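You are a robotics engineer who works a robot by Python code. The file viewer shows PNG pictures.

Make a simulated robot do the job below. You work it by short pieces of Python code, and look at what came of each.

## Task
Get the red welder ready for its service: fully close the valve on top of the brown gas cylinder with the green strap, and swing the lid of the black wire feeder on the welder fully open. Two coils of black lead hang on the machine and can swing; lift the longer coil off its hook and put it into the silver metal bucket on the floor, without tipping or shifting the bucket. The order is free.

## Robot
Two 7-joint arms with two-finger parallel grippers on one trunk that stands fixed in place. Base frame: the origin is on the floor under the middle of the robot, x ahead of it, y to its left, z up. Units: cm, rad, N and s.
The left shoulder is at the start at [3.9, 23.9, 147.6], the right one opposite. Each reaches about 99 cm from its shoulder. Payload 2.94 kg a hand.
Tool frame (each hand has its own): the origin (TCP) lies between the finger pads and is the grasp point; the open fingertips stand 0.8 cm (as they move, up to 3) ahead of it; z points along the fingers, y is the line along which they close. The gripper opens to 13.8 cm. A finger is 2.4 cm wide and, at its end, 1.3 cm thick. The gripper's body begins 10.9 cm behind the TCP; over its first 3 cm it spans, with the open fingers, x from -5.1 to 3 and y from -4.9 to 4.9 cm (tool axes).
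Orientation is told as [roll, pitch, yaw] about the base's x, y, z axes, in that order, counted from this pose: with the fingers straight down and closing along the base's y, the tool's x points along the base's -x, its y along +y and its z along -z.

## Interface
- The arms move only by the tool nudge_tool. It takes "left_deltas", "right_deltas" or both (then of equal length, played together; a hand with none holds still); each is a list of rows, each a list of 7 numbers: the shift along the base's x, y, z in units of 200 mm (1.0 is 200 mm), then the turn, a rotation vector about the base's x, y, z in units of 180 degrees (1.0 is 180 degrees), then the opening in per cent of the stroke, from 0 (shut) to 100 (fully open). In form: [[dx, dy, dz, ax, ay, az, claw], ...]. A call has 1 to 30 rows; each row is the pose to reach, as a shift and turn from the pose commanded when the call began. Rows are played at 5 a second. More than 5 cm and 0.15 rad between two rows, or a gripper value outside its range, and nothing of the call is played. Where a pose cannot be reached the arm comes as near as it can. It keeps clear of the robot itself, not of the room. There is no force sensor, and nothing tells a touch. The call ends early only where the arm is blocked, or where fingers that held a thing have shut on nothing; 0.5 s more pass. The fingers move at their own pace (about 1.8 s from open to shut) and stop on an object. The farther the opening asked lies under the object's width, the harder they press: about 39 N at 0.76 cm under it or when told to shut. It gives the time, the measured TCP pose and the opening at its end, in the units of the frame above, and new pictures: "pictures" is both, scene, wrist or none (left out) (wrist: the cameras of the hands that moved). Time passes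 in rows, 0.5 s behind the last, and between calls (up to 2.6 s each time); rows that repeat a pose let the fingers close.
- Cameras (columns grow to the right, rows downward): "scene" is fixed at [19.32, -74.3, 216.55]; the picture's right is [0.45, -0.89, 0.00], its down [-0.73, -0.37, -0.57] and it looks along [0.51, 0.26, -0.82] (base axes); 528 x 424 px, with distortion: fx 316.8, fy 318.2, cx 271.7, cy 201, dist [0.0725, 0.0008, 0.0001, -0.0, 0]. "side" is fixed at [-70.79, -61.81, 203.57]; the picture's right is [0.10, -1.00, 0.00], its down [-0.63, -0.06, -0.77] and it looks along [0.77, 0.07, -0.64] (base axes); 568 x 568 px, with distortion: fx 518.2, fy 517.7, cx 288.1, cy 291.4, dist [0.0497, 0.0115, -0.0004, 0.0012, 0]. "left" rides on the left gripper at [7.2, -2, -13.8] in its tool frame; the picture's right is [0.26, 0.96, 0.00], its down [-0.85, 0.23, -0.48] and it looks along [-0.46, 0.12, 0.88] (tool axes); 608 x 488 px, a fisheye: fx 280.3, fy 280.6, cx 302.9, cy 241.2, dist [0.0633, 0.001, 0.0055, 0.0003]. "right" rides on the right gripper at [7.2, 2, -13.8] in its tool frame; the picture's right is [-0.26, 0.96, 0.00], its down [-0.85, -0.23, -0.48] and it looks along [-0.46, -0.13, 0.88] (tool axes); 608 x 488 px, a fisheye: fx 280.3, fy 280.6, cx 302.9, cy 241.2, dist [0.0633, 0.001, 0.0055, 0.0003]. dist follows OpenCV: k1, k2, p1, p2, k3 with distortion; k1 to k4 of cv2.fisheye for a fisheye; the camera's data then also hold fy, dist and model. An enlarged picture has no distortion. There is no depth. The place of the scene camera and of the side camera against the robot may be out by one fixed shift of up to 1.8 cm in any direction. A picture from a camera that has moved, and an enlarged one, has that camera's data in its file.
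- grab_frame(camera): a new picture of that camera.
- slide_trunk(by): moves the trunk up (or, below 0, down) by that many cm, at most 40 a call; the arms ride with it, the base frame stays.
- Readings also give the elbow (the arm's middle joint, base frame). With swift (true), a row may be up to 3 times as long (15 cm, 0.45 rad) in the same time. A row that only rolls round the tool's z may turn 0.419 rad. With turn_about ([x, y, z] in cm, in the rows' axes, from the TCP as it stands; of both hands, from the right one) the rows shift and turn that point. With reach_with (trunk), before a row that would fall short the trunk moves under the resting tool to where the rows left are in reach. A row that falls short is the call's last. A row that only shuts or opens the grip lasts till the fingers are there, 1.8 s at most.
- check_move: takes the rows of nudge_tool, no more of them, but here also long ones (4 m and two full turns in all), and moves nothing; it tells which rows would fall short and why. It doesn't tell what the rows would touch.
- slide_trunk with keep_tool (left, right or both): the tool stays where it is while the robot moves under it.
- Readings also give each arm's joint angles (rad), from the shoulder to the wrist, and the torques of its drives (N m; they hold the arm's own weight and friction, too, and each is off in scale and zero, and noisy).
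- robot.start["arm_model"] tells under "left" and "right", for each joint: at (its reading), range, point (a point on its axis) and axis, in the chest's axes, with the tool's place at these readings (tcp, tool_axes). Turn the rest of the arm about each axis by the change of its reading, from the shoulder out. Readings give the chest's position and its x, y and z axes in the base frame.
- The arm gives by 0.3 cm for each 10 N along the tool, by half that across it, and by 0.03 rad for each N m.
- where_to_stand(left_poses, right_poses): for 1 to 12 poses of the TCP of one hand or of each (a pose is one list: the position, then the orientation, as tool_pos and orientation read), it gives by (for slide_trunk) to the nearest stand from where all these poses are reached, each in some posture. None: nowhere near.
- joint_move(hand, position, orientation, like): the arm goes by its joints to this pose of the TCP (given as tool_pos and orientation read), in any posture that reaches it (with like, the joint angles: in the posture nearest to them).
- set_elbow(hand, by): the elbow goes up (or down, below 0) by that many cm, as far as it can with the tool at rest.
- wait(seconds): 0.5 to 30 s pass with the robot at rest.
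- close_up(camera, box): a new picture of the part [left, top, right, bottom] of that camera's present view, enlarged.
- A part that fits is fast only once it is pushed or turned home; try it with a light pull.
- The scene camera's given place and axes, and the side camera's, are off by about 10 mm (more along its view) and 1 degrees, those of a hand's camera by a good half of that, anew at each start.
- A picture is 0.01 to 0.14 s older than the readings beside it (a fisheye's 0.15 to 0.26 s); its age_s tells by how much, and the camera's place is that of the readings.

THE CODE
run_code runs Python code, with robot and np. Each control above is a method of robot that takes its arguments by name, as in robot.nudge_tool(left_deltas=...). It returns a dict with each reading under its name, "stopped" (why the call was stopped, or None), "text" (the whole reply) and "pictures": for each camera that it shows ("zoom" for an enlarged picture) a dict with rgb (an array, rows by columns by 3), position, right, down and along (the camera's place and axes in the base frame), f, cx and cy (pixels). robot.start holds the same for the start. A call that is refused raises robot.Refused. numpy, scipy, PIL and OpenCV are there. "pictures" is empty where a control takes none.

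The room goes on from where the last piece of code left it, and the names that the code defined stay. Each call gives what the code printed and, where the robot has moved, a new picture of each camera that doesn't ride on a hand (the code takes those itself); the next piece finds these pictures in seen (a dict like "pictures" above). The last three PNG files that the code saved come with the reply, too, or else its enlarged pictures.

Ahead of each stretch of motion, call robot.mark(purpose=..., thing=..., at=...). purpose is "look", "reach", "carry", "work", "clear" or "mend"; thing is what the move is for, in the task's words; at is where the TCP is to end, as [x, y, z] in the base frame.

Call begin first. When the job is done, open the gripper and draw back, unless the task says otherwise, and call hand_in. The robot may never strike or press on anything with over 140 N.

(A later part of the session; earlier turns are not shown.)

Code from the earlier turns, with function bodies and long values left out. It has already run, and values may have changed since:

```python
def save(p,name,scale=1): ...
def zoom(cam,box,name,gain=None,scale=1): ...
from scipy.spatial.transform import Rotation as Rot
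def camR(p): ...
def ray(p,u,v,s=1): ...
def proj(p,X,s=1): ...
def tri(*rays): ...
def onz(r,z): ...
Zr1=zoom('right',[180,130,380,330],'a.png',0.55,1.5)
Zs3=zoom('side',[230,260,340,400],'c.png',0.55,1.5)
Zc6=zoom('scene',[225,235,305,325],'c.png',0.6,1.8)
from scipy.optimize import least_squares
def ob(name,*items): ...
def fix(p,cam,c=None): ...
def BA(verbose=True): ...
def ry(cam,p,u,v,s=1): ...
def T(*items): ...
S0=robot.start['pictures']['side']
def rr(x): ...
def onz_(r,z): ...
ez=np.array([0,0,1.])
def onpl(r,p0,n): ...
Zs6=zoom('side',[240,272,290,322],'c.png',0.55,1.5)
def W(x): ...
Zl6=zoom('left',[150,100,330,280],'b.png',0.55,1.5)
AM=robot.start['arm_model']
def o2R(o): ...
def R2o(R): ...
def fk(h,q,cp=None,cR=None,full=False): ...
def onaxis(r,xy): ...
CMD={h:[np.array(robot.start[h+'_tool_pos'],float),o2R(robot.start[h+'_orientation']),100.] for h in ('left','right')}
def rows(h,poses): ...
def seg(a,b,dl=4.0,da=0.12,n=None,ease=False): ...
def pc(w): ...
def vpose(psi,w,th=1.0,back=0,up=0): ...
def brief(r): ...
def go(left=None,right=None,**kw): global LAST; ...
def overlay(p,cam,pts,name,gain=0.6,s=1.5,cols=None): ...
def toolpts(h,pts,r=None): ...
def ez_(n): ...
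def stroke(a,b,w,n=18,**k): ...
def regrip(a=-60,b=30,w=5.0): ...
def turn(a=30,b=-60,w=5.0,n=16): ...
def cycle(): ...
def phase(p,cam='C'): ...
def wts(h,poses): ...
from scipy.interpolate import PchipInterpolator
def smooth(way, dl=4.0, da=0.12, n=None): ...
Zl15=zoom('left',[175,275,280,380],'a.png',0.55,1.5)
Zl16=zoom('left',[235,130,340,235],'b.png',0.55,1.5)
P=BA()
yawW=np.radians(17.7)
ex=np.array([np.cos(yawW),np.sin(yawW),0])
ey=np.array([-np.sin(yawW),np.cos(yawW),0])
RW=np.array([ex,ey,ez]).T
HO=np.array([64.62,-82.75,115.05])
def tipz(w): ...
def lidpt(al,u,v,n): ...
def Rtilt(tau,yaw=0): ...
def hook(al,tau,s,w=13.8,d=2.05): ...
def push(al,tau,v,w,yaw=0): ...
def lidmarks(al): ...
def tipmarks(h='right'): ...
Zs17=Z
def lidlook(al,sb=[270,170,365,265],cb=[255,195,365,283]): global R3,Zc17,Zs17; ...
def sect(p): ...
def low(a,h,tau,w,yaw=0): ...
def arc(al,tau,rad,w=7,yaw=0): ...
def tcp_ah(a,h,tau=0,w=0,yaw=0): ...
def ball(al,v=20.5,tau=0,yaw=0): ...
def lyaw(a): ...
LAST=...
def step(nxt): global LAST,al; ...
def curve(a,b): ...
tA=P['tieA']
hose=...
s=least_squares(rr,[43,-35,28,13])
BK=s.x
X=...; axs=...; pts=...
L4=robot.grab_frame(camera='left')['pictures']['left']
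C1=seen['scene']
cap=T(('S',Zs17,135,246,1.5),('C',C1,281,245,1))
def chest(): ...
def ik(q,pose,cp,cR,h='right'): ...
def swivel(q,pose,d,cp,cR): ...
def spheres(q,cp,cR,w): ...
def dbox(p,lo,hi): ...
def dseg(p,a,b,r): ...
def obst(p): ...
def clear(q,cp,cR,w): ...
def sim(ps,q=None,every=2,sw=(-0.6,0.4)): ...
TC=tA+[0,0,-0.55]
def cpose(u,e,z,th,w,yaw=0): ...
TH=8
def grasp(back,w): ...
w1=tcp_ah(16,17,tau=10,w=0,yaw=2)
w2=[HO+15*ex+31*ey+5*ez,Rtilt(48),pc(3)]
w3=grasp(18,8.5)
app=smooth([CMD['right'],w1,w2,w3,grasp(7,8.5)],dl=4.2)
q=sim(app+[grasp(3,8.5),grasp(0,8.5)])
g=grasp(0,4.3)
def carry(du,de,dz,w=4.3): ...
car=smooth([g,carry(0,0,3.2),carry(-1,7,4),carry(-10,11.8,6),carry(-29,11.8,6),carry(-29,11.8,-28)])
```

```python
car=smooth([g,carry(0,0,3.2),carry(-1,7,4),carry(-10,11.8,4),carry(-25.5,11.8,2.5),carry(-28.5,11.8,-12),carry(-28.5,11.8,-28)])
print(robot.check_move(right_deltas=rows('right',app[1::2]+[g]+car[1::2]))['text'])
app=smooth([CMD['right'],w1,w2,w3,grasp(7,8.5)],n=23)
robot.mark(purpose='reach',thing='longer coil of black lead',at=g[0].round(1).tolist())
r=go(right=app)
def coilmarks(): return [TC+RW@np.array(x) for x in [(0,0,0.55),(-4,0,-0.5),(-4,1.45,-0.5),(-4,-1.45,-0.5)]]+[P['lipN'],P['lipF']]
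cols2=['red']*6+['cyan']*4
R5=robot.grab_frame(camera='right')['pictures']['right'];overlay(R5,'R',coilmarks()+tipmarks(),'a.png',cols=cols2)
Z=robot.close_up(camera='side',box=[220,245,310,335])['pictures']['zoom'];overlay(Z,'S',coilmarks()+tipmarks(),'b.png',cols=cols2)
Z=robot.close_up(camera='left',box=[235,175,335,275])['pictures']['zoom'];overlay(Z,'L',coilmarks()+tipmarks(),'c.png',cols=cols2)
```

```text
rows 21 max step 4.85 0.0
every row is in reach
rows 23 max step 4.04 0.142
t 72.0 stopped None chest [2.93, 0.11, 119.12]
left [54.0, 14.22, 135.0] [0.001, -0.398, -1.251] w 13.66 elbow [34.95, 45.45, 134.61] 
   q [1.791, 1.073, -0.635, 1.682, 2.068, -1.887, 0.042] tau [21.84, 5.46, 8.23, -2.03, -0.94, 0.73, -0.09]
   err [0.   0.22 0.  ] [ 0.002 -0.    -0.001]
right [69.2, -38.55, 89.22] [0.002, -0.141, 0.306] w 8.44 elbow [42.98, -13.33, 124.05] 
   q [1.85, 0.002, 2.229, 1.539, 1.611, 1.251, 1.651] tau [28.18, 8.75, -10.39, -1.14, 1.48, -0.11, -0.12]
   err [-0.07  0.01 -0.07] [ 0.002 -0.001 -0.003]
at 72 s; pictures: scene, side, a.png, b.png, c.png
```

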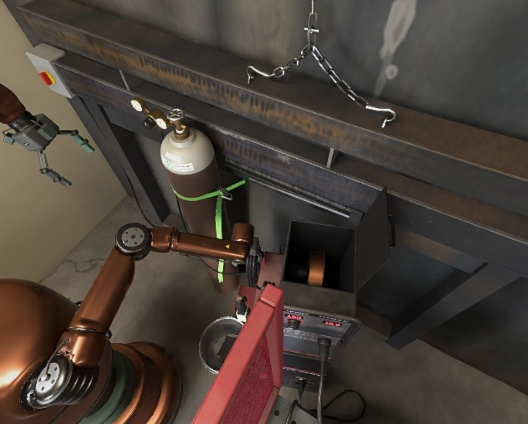

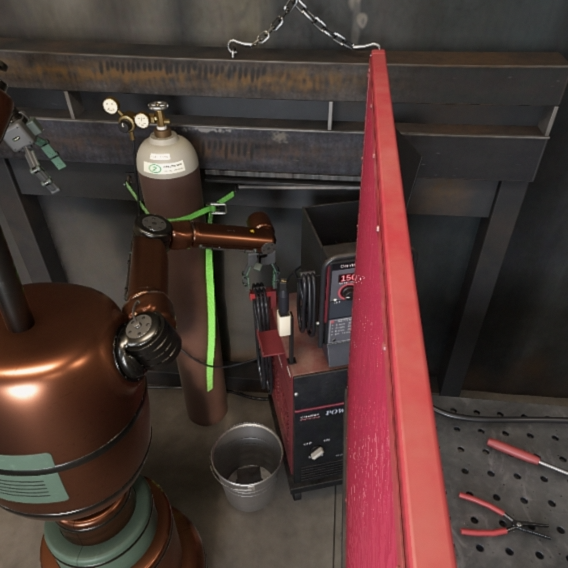

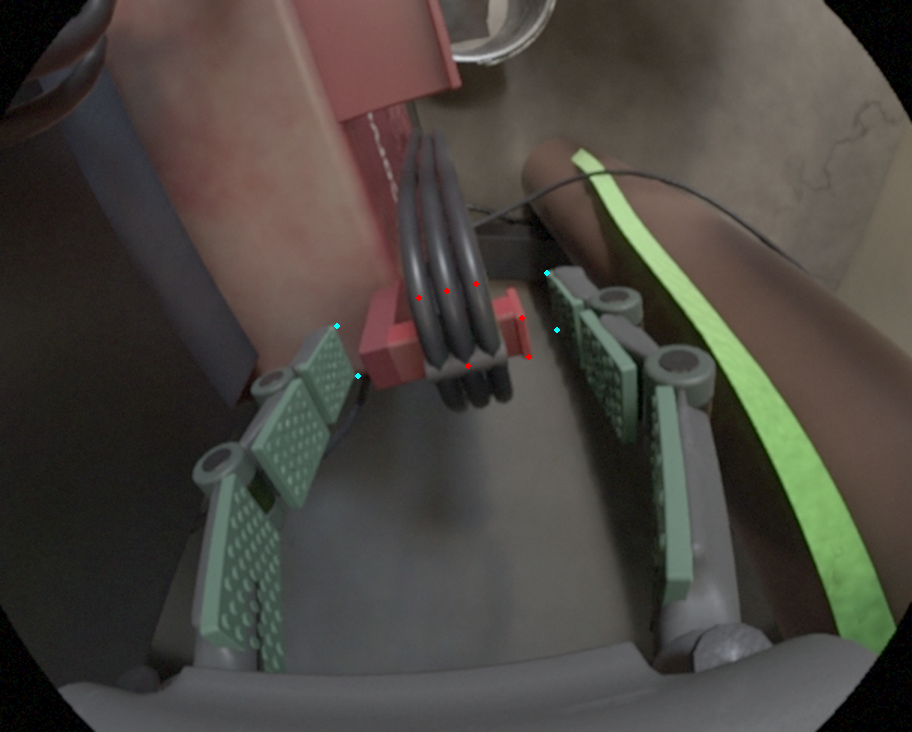

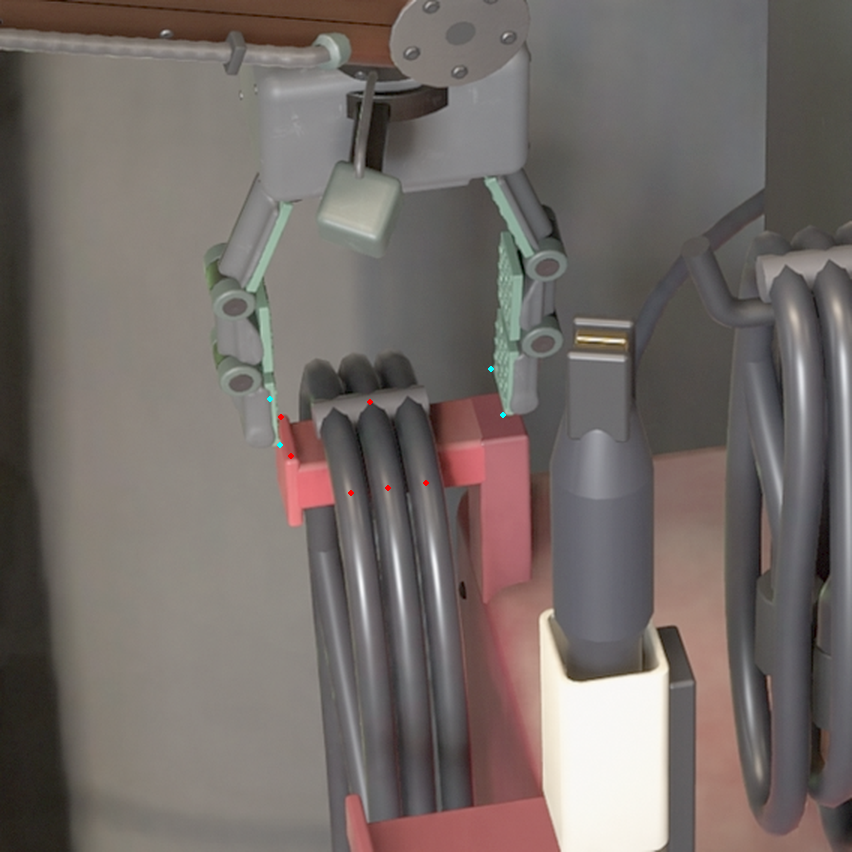

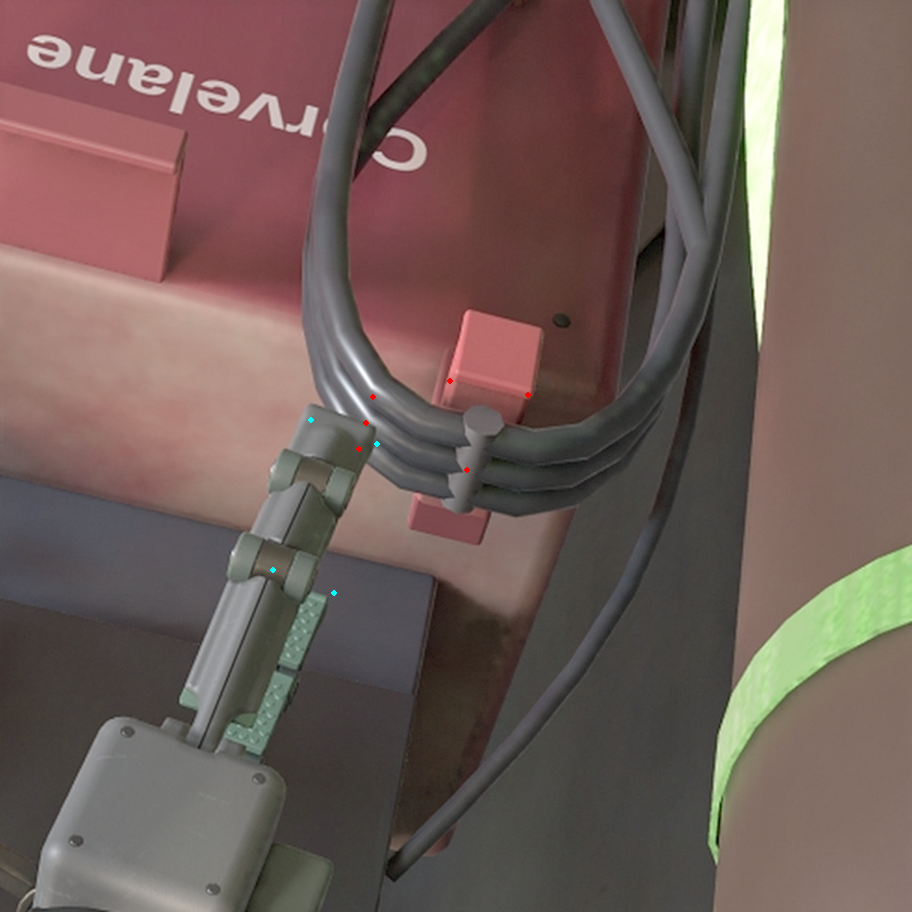

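```python
g=grasp(-0.1,7.0)
ps=seg(CMD['right'],g,n=5,ease=True)+[[g[0],g[1],0.]]
sim(ps[:5])
r=go(right=ps)
tq0=np.array(r['right_joint torques'])
R5=robot.grab_frame(camera='right')['pictures']['right'];overlay(R5,'R',coilmarks()+tipmarks(),'a.png',cols=cols2)
Z=zoom('side',[220,245,310,335],'b.png',0.6,1.5)
Z=zoom('left',[235,165,335,265],'c.png',0.6,1.5)
```

```text
0 [ 69.4 -38.5  88.3] [1.83 0.   2.23 1.52 1.62 1.24 1.65]  (7.1, 'fore', 'coilB') [ 43. -14. 123.] | (6.6, 'fore', 'coilB') [ 42. -13. 111.] (6.9, 'fore', 'coilB') [ 43. -18. 131.]
2 [ 69.9 -38.4  84.9] [1.78 0.   2.26 1.48 1.65 1.2  1.66]  (5.6, 'fore', 'coilB') [ 43. -14. 121.] | (5.0, 'fore', 'coilB') [ 41. -14. 109.] (5.5, 'fore', 'coilB') [ 44. -18. 128.]
4 [ 70.2 -38.3  82.3] [1.74 0.01 2.27 1.44 1.68 1.17 1.67]  (5.1, 'fore', 'coilB') [ 44. -15. 120.] | (4.5, 'fore', 'coilB') [ 41. -14. 108.] (5.1, 'fore', 'coilB') [ 44. -18. 126.]
t 74.6 stopped None chest [2.72, -0.02, 119.28]
left [53.99, 14.2, 134.99] [0.001, -0.398, -1.251] w 13.66 elbow [35.12, 45.49, 134.81] 
   q [1.785, 1.075, -0.635, 1.686, 2.066, -1.885, 0.04] tau [21.86, 5.43, 8.32, -2.16, -1.0, 0.67, -0.05]
   err [-0.01  0.2  -0.01] [ 0.002 -0.    -0.001]
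right [70.24, -38.27, 82.33] [0.0, -0.141, 0.306] w 4.24 elbow [42.98, -14.26, 117.54] 
   q [1.681, -0.03, 2.178, 1.431, 1.744, 1.23, 1.693] tau [29.24, 8.88, -10.83, -0.98, 1.54, -0.23, -0.13]
   err [ 0.03 -0.01  0.07] [ 0.    -0.001 -0.003]
b.png (568, 568, 3) {'position': array([-70.79, -61.81, 203.57]), 'right': array([ 0.097, -0.995,  0.   ]), 'down': array([-0.635, -0.062, -0.77 ]), 'along': array([ 0.767,  0.075, -0.638]), 'f': 3268.5, 'cx': 429.7, 'cy': 292.5, 'age_s': 0.128}
c.png (608, 608, 3) {'position': array([ 48.17,  24.94, 144.95]), 'right': array([ 0.839,  0.535, -0.102]), 'down': array([ 0.408, -0.495,  0.767]), 'along': array([ 0.36 , -0.685, -0.633]), 'f': 1651.5, 'cx': 414.5, 'cy': 465.1, 'age_s': 0.23}
at 75 s; pictures: scene, side, a.png, b.png, c.png
```

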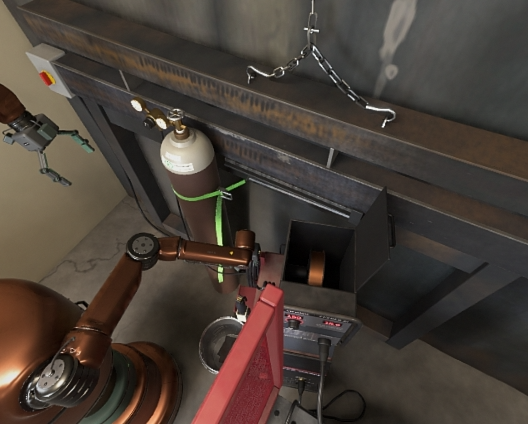

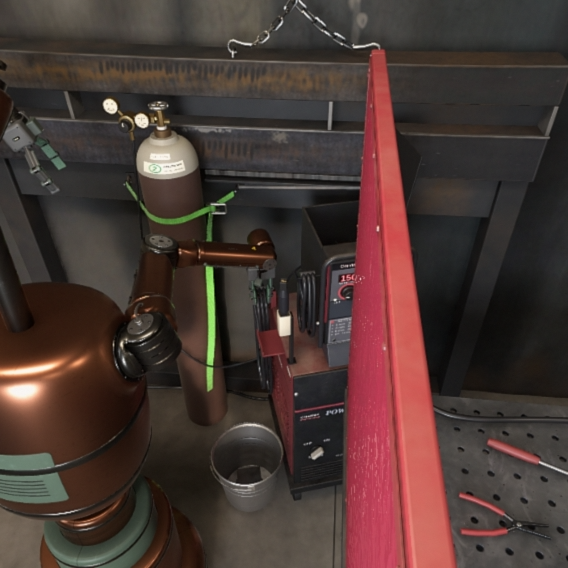

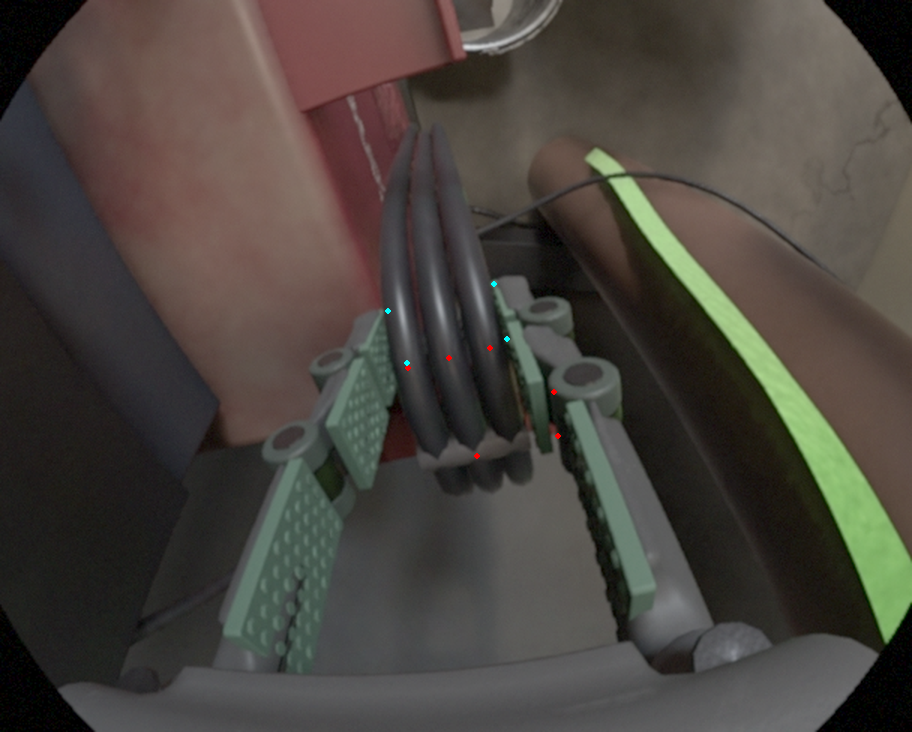

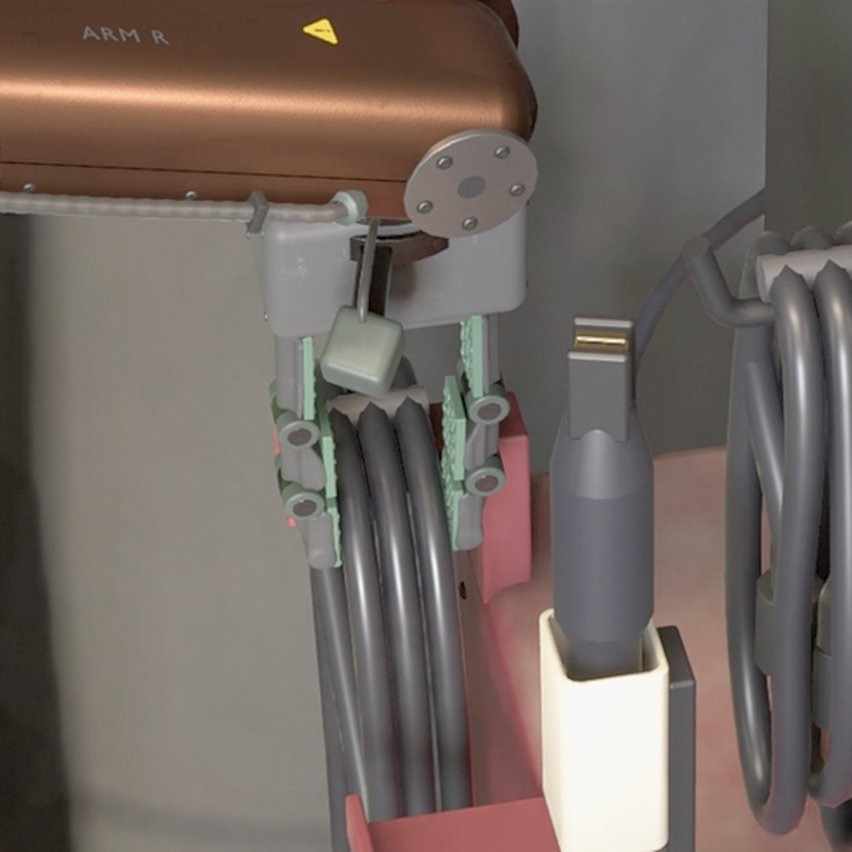

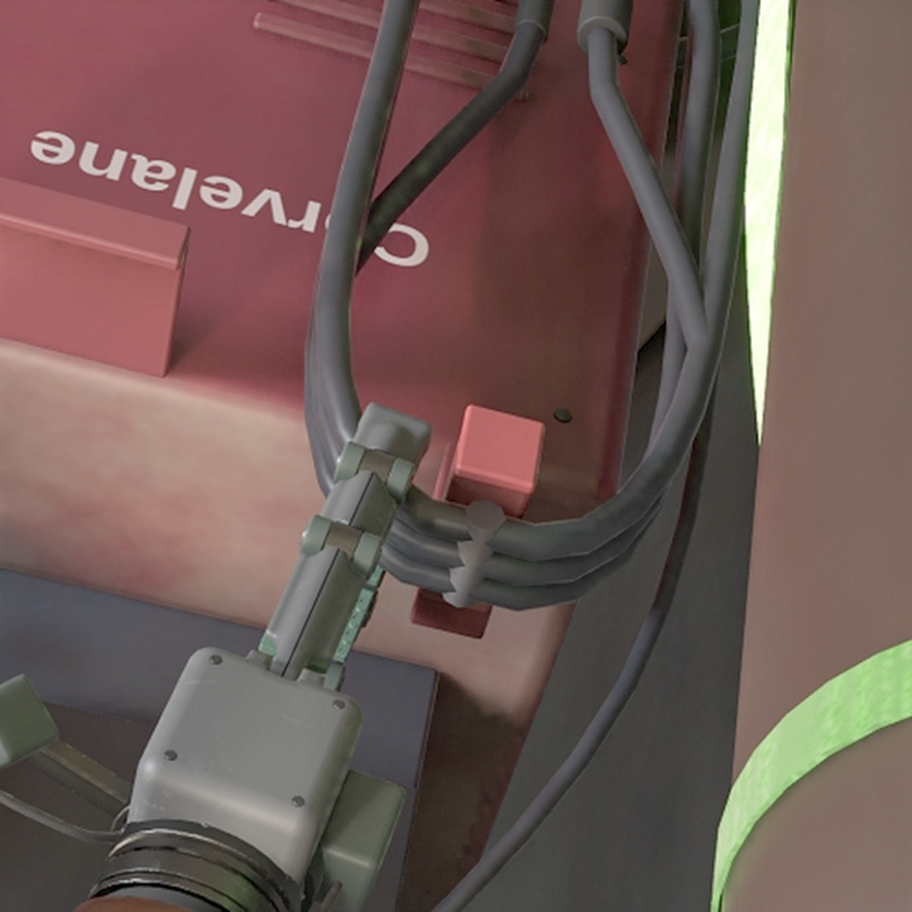

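```python
g=list(CMD['right'])
def carry(du,de,dz,w=0): return [g[0]+RW@np.array([du,de,dz]),g[1],pc(w)]
sim(smooth([g,carry(0,0,3.2),carry(-1,7,4),carry(-10,11.8,4),carry(-25.5,11.8,2.5),carry(-28.5,11.8,-12),carry(-28.5,11.8,-28)]),every=3)
ps=smooth([g,carry(0,0,2.6),carry(-0.3,3,4),carry(-1,7.5,4.2),carry(-3,10.5,4.2)],n=12)
robot.mark(purpose='carry',thing='longer coil of black lead',at=carry(-28.5,11.8,-26)[0].round(1).tolist())
r=go(right=ps)
print(np.array(r['right_joint torques'])-tq0)
R5=robot.grab_frame(camera='right')['pictures']['right'];overlay(R5,'R',tipmarks(),'a.png')
Z=zoom('side',[170,240,340,410],'b.png',0.6,1.5)
Zl24=zoom('left',[205,110,345,250],'c.png',0.6,1.5)
```

```text
rows 21 max step 4.85 0.0
0 [ 70.2 -38.3  84.2] [ 1.71 -0.03  2.17  1.45  1.72  1.26  1.69]  (5.4, 'fore', 'coilB') [ 43. -14. 119.] | (4.7, 'fore', 'coilB') [ 41. -15. 108.] (5.3, 'fore', 'coilB') [ 44. -18. 127.]
3 [ 68.  -32.8  86.2] [ 1.8  -0.17  2.18  1.62  1.74  1.27  1.68]  (10.4, 'fore', 'holder') [ 41.  -8. 120.] | (10.1, 'fore', 'holder') [ 39.  -9. 109.] (10.4, 'fore', 'holder') [ 42. -13. 129.]
6 [ 58.3 -30.1  86.3] [ 1.89 -0.37  2.26  2.01  1.85  1.3   1.49]  (9.6, 'fore', 'holder') [ 37.  -1. 121.] | (9.5, 'fore', 'holder') [ 37.  -1. 119.] (7.6, 'upper', 'lefthand') [ 38.  -5. 129.]
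9 [ 45.3 -33.5  85.5] [ 1.91 -0.39  2.38  2.39  2.01  1.35  1.12]  (5.9, 'body', 'holder') [ 36.  -1. 120.] | (5.9, 'body', 'holder') [ 36.  -0. 120.] (5.9, 'body', 'holder') [ 37.  -3. 127.]
12 [ 40.3 -35.4  78.8] [ 1.74 -0.38  2.48  2.42  2.25  1.36  0.95]  (6.1, 'body', 'holder') [ 37.  -2. 115.] | (6.0, 'body', 'holder') [ 37.  -2. 114.] (6.0, 'body', 'holder') [ 38.  -4. 118.]
15 [ 39.5 -35.7  66.4] [ 1.5  -0.37  2.56  2.18  2.49  1.22  0.94]  (6.3, 'body', 'holder') [ 36.  -5. 108.] | (6.3, 'body', 'holder') [ 35.  -4. 106.] (6.3, 'body', 'holder') [ 36.  -5. 108.]
18 [ 39.5 -35.7  57.9] [ 1.34 -0.35  2.57  1.95  2.58  1.1   0.94]  (6.5, 'body', 'holder') [ 35.  -7. 103.] | (6.5, 'body', 'holder') [ 33.  -6. 101.] (6.5, 'body', 'holder') [ 35.  -7. 103.]
20 [ 39.5 -35.7  54.3] [ 1.27 -0.33  2.56  1.85  2.61  1.04  0.94]  (7.0, 'body', 'holder') [ 35.  -8. 101.] | (6.9, 'body', 'holder') [32. -7. 99.] (6.9, 'body', 'holder') [ 35.  -8. 101.]
rows 12 max step 1.78 0.0
t 78.6 stopped None chest [2.91, -0.03, 119.27]
left [54.08, 14.19, 134.96] [0.001, -0.396, -1.25] w 13.66 elbow [35.12, 45.49, 134.81] 
   q [1.787, 1.075, -0.635, 1.686, 2.066, -1.885, 0.04] tau [22.12, 5.26, 8.53, -1.95, -0.98, 0.72, -0.07]
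   err [ 0.08  0.19 -0.04] [0.004 0.    0.   ]
right [64.26, -28.97, 86.45] [0.001, -0.136, 0.304] w 4.24 elbow [38.39, -3.34, 120.43] 
   q [1.857, -0.312, 2.206, 1.81, 1.791, 1.293, 1.644] tau [34.55, 11.69, -17.39, -0.1, 2.89, -0.17, -0.08]
   err [ 0.1   0.2  -0.01] [-0.     0.004 -0.005]
[ 5.31  2.81 -6.56  0.88  1.35  0.06  0.05]
b.png (568, 568, 3) {'position': array([-70.79, -61.81, 203.57]), 'right': array([ 0.097, -0.995,  0.   ]), 'down': array([-0.635, -0.062, -0.77 ]), 'along': array([ 0.767,  0.075, -0.638]), 'f': 1732.8, 'cx': 394.2, 'cy': 171.8, 'age_s': 0.13}
c.png (608, 608, 3) {'position': array([ 48.28,  24.84, 144.96]), 'right': array([ 0.84 ,  0.533, -0.102]), 'down': array([ 0.406, -0.495,  0.768]), 'along': array([ 0.359, -0.687, -0.632]), 'f': 1110.0, 'cx': 428.3, 'cy': 571.6, 'age_s': 0.231}
at 79 s; pictures: scene, side, a.png, b.png, c.png
```

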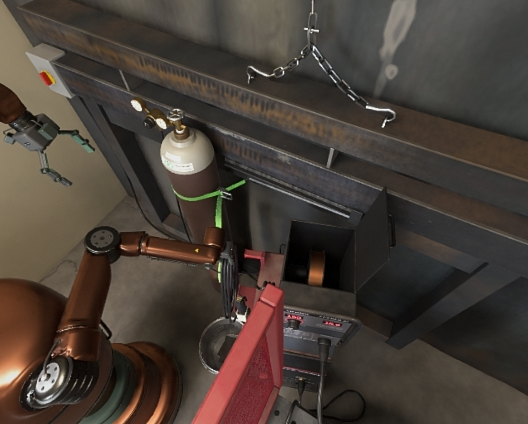

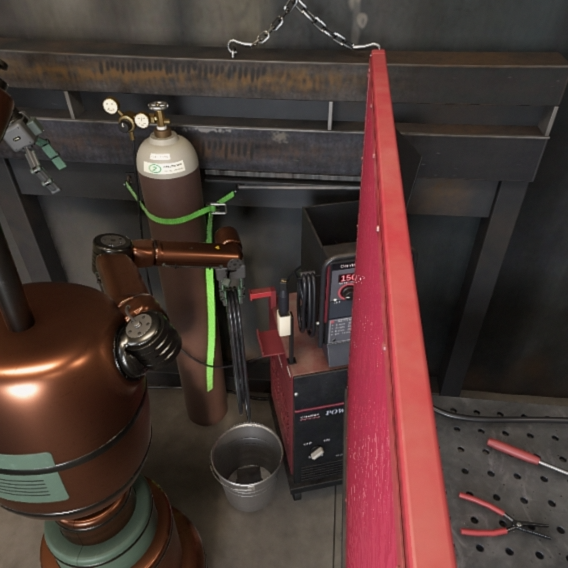

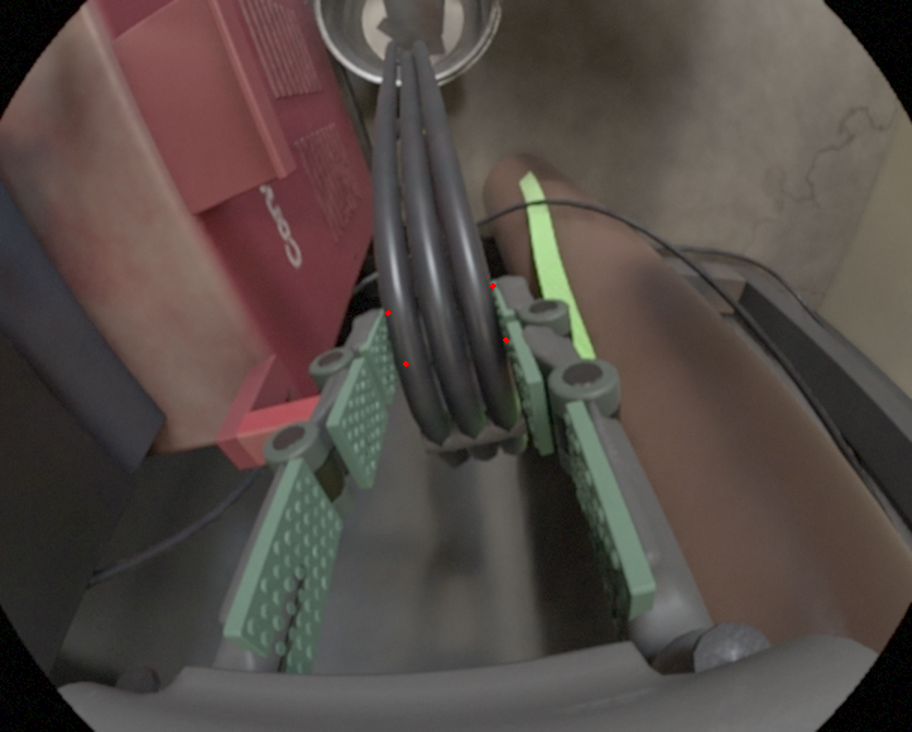

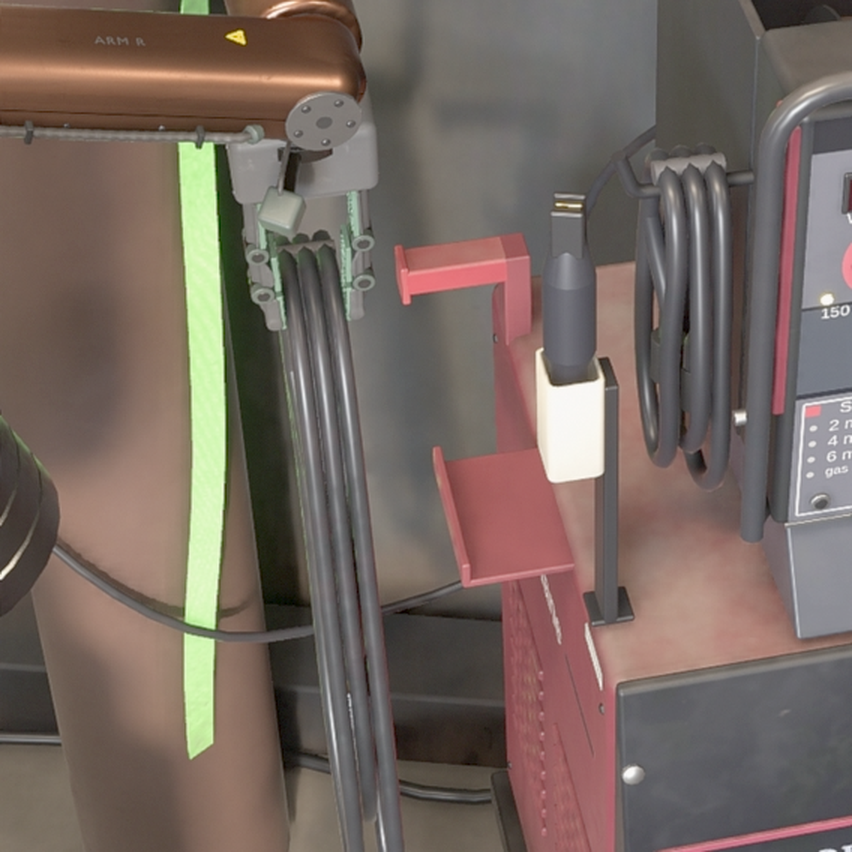

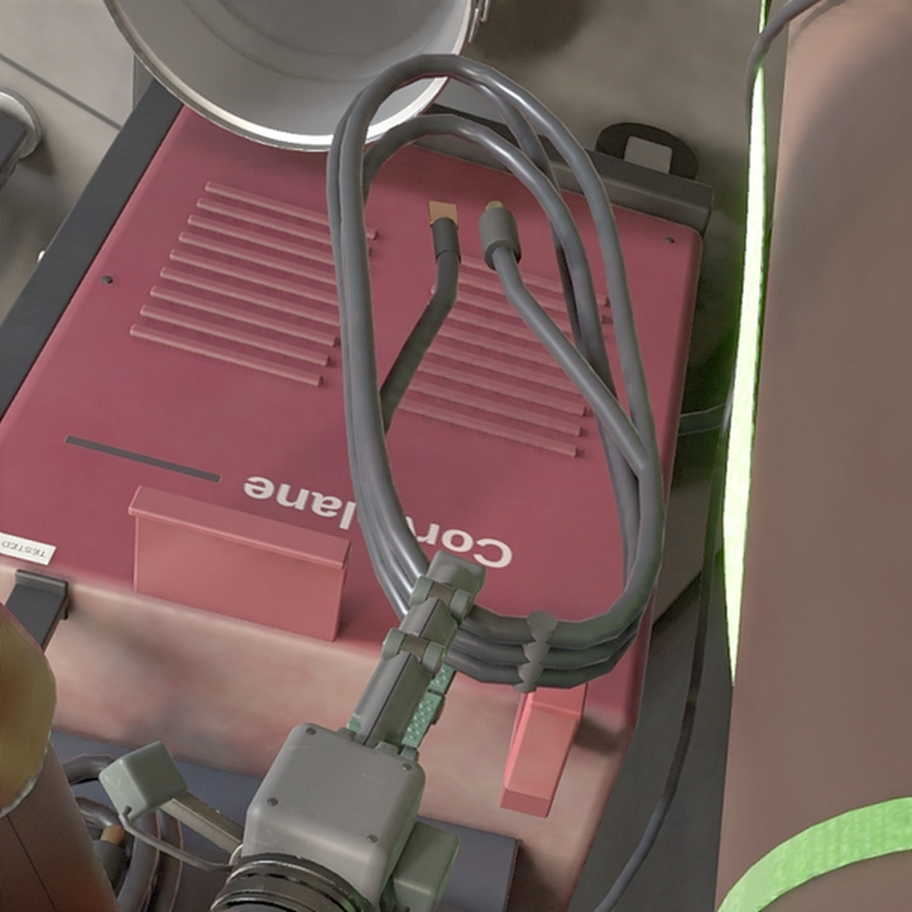

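```python
pt=np.array(LAST['right_tool_pos'])
for uv in [(540,628),(420,560),(375,460),(355,300),(350,170),(368,100),(400,72),(435,62),(490,80),(560,135),(600,200),(630,370),(652,500),(645,580),(600,628)]:
    print(uv,((onpl(ry('L',Zl24,*uv,1.5),pt+ey*1.45,ey)-pt)@RW).round(1))
cp,cR=chest()
X,R,pts,axs=fk('right',LAST['right_joint angles'],cp,cR,True)
print([round(float(np.cross(a,(X-p)/100)[2]),3) for p,a in zip(pts,axs)])
Zl25=zoom('left',[205,110,345,250],'c.png',0.6,1.0)
Zs25=zoom('side',[195,370,305,480],'b.png',0.6,1.2)
Zc25=zoom('scene',[170,250,290,380],'a.png',0.6,1.6)
print((np.r_[BK[:2],0]-pt)@RW)
```

```text
(540, 628) [ 4.6  1.5 -0.8]
(420, 560) [-1.8  1.4 -3.3]
(375, 460) [-5.3  1.5 -9.8]
(355, 300) [ -9.    1.5 -22.8]
(350, 170) [-12.    1.5 -35.6]
(368, 100) [-12.6   1.5 -44.2]
(400, 72) [-11.4   1.4 -48.9]
(435, 62) [ -9.6   1.5 -51.5]
(490, 80) [ -5.8   1.5 -51.4]
(560, 135) [ -0.4   1.5 -47.1]
(600, 200) [  3.1   1.5 -40.6]
(630, 370) [  6.8   1.5 -23.6]
(652, 500) [  9.1   1.5 -12.6]
(645, 580) [ 9.4  1.5 -6.2]
(600, 628) [ 7.5  1.4 -1.9]
[0.564, 0.151, -0.392, -0.008, 0.097, -0.003, 0.0]
c.png (608, 608, 3) {'position': array([ 48.28,  24.84, 144.96]), 'right': array([ 0.84 ,  0.533, -0.102]), 'down': array([ 0.406, -0.495,  0.768]), 'along': array([ 0.359, -0.687, -0.632]), 'f': 1110.0, 'cx': 428.3, 'cy': 571.6, 'age_s': 0.231}
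b.png (568, 568, 3) {'position': array([-70.79, -61.81, 203.57]), 'right': array([ 0.097, -0.995,  0.   ]), 'down': array([-0.635, -0.062, -0.77 ]), 'along': array([ 0.767,  0.075, -0.638]), 'f': 2680.1, 'cx': 480.7, 'cy': -404.3, 'age_s': 0.13}
a.png (425, 528, 3) {'position': array([ 19.32, -74.3 , 216.55]), 'right': array([ 0.454, -0.891,  0.   ]), 'down': array([-0.73 , -0.372, -0.573]), 'along': array([ 0.511,  0.26 , -0.819]), 'f': 1069.3, 'cx': 403.1, 'cy': -163.3, 'age_s': 0.105}
[-22.004   1.158 -86.45 ]
at 79 s; pictures: c.png, b.png, a.png
```

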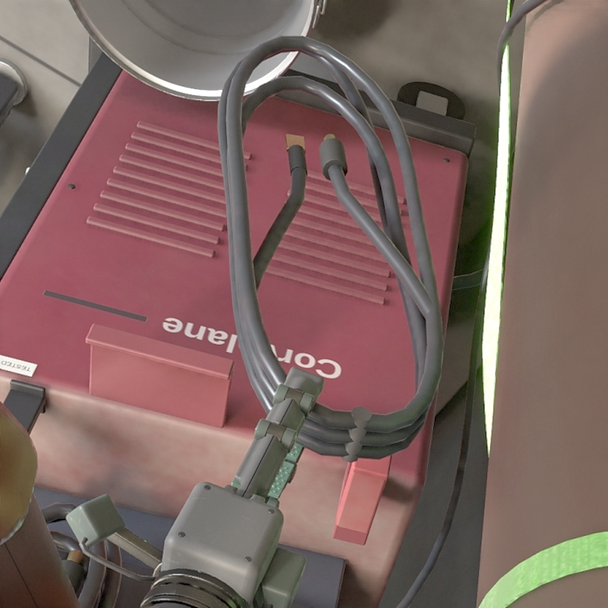

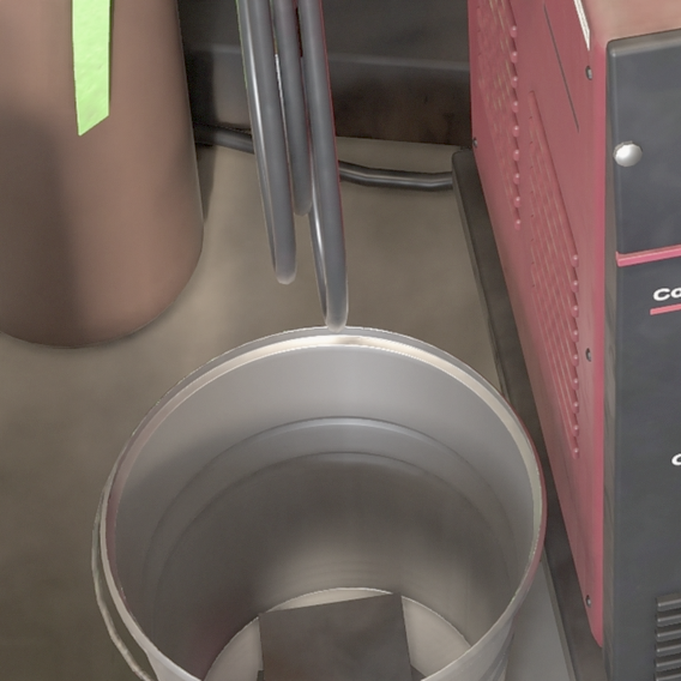

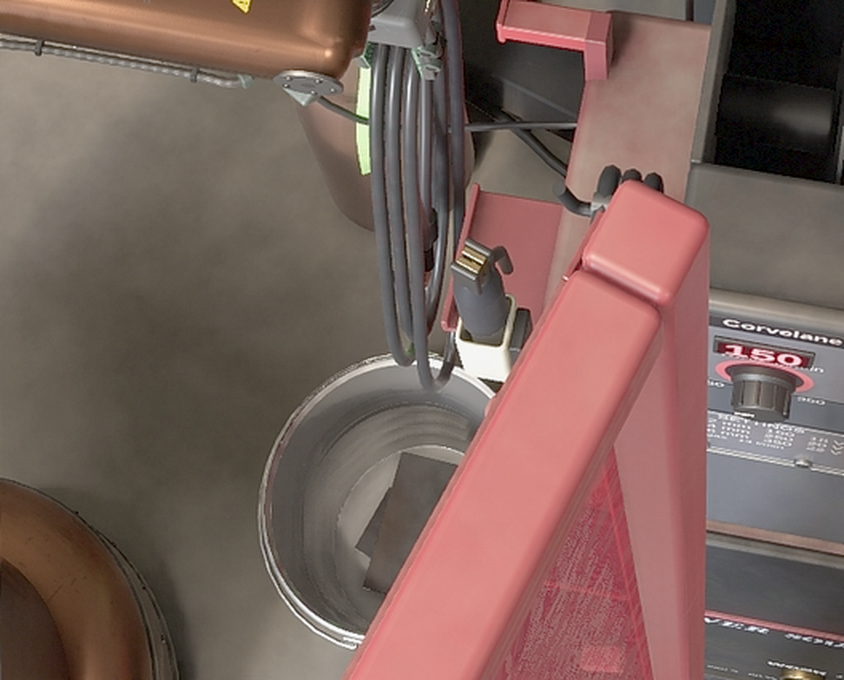

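```python
B0=np.r_[BK[:2],0]
def bpose(u,e,z,th=8,lean=0,w=0,yaw=0):
    R=Rot.from_rotvec(-ex*np.radians(lean)).as_matrix()@o2R([0,-np.radians(th),yawW+np.radians(yaw)])
    return [B0+RW@np.array([u,e,z]),R,pc(w)]
ps=smooth([CMD['right'],bpose(14,0.3,87,10),bpose(8,0.5,86,12),bpose(6,0.8,78,14)],n=18)
rest=[bpose(4,3,68,14),bpose(2.5,5,60,14),bpose(-5,9.5,59,8,4)]
print(robot.check_move(right_deltas=rows('right',ps+rest))['text'])
sim(ps[2::3]+rest,every=1)
r=go(right=ps)
Zl26=zoom('left',[170,55,350,235],'c.png',0.6,1.5)
Zs26=zoom('side',[185,385,315,515],'b.png',0.6,1.3)
R6=robot.grab_frame(camera='right')['pictures']['right']
rimpts=[B0+[BK[3]*np.cos(a),BK[3]*np.sin(a),BK[2]] for a in np.radians(np.arange(0,360,30))]
overlay(R6,'R',rimpts,'a.png')
```

```text
rows 18 max step 1.9 0.01
right hand would fall short: row 19, 20, 21 (row 19: joint 2, 3 at its end (1 is at the shoulder); short by 6.7 cm and 0.0 rad; another posture of the arm reaches the last pose; with reach_with the robot looks for a place from which the rows are in reach)
0 [ 61.7 -29.3  86.8] [ 1.88 -0.35  2.22  1.92  1.83  1.31  1.57]  (9.7, 'upper', 'lefthand') [ 38.  -2. 121.] | (10.3, 'fore', 'holder') [ 37.  -2. 117.] (7.8, 'upper', 'lefthand') [ 39.  -6. 130.]
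1 [ 57.7 -29.8  87. ] [ 1.9  -0.39  2.25  2.07  1.9   1.33  1.46]  (9.6, 'upper', 'lefthand') [ 37.  -1. 120.] | (9.8, 'fore', 'holder') [ 36.  -1. 120.] (7.1, 'upper', 'lefthand') [ 38.  -4. 129.]
2 [ 52.8 -30.9  86.7] [ 1.94 -0.4   2.34  2.24  1.98  1.33  1.29]  (8.5, 'body', 'holder') [ 36.  -0. 121.] | (8.5, 'body', 'holder') [ 36.  -0. 121.] (7.0, 'upper', 'lefthand') [ 37.  -2. 128.]
3 [ 49.7 -31.8  85.2] [ 1.92 -0.4   2.4   2.32  2.09  1.34  1.17]  (7.0, 'body', 'holder') [ 36.  -0. 120.] | (7.0, 'body', 'holder') [ 36.  -0. 120.] (7.0, 'body', 'holder') [ 37.  -2. 126.]
4 [ 48.6 -31.9  81.3] [ 1.85 -0.4   2.47  2.31  2.22  1.31  1.11]  (6.7, 'body', 'holder') [ 36.  -1. 118.] | (6.7, 'body', 'holder') [ 36.  -1. 118.] (6.7, 'body', 'holder') [ 37.  -2. 121.]
5 [ 48.4 -32.   78. ] [ 1.79 -0.4   2.51  2.27  2.3   1.28  1.09]  (6.7, 'body', 'holder') [ 37.  -1. 116.] | (6.7, 'body', 'holder') [ 37.  -1. 116.] (6.7, 'body', 'holder') [ 37.  -2. 118.]
6 [ 45.8 -30.5  68. ] [ 1.6  -0.4   2.57  2.14  2.54  1.19  1.03] ERR (5.4, 'finger', 'shelf') [ 36.  -3. 110.] | (5.4, 'finger', 'shelf') [ 36.  -3. 110.] (5.4, 'finger', 'shelf') [ 36.  -3. 110.]
7 [ 43.8 -29.   60. ] [ 1.44 -0.4   2.57  1.99  2.69  1.09  1.  ] ERR (3.7, 'body', 'shelf') [ 35.  -4. 106.] | (3.7, 'body', 'shelf') [ 35.  -4. 106.] (3.7, 'body', 'shelf') [ 35.  -4. 106.]
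8 [ 35.3 -27.   59. ] [ 1.44 -0.4   2.57  2.19  2.86  1.05  0.95] ERR (4.1, 'finger', 'holder') [ 35.  -4. 106.] | (4.1, 'finger', 'holder') [ 35.  -4. 106.] (4.1, 'finger', 'holder') [ 35.  -4. 106.]
t 83.1 stopped None chest [2.9, -0.16, 119.16]
left [54.05, 14.16, 134.97] [0.001, -0.396, -1.25] w 13.66 elbow [34.94, 45.16, 134.72] 
   q [1.791, 1.073, -0.635, 1.682, 2.068, -1.887, 0.04] tau [22.22, 5.23, 8.19, -2.35, -0.99, 0.64, -0.05]
   err [ 0.05  0.16 -0.03] [0.004 0.    0.   ]
right [48.45, -31.79, 78.1] [0.0, -0.248, 0.307] w 4.24 elbow [36.08, -0.81, 115.49] 
   q [1.782, -0.417, 2.489, 2.278, 2.309, 1.299, 1.096] tau [26.37, 8.66, -14.25, 5.87, 2.83, 0.47, -0.06]
   err [0.03 0.18 0.1 ] [ 0.001 -0.003 -0.002]
c.png (608, 608, 3) {'position': array([ 48.26,  24.81, 144.98]), 'right': array([ 0.84 ,  0.532, -0.101]), 'down': array([ 0.406, -0.495,  0.768]), 'along': array([ 0.359, -0.687, -0.632]), 'f': 771.0, 'cx': 453.0, 'cy': 625.0, 'age_s': 0.233}
b.png (568, 568, 3) {'position': array([-70.79, -61.81, 203.57]), 'right': array([ 0.097, -0.995,  0.   ]), 'down': array([-0.635, -0.062, -0.77 ]), 'along': array([ 0.767,  0.075, -0.638]), 'f': 2269.8, 'cx': 450.2, 'cy': -406.6, 'age_s': 0.131}
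at 83 s; pictures: scene, side, c.png, b.png, a.png
```

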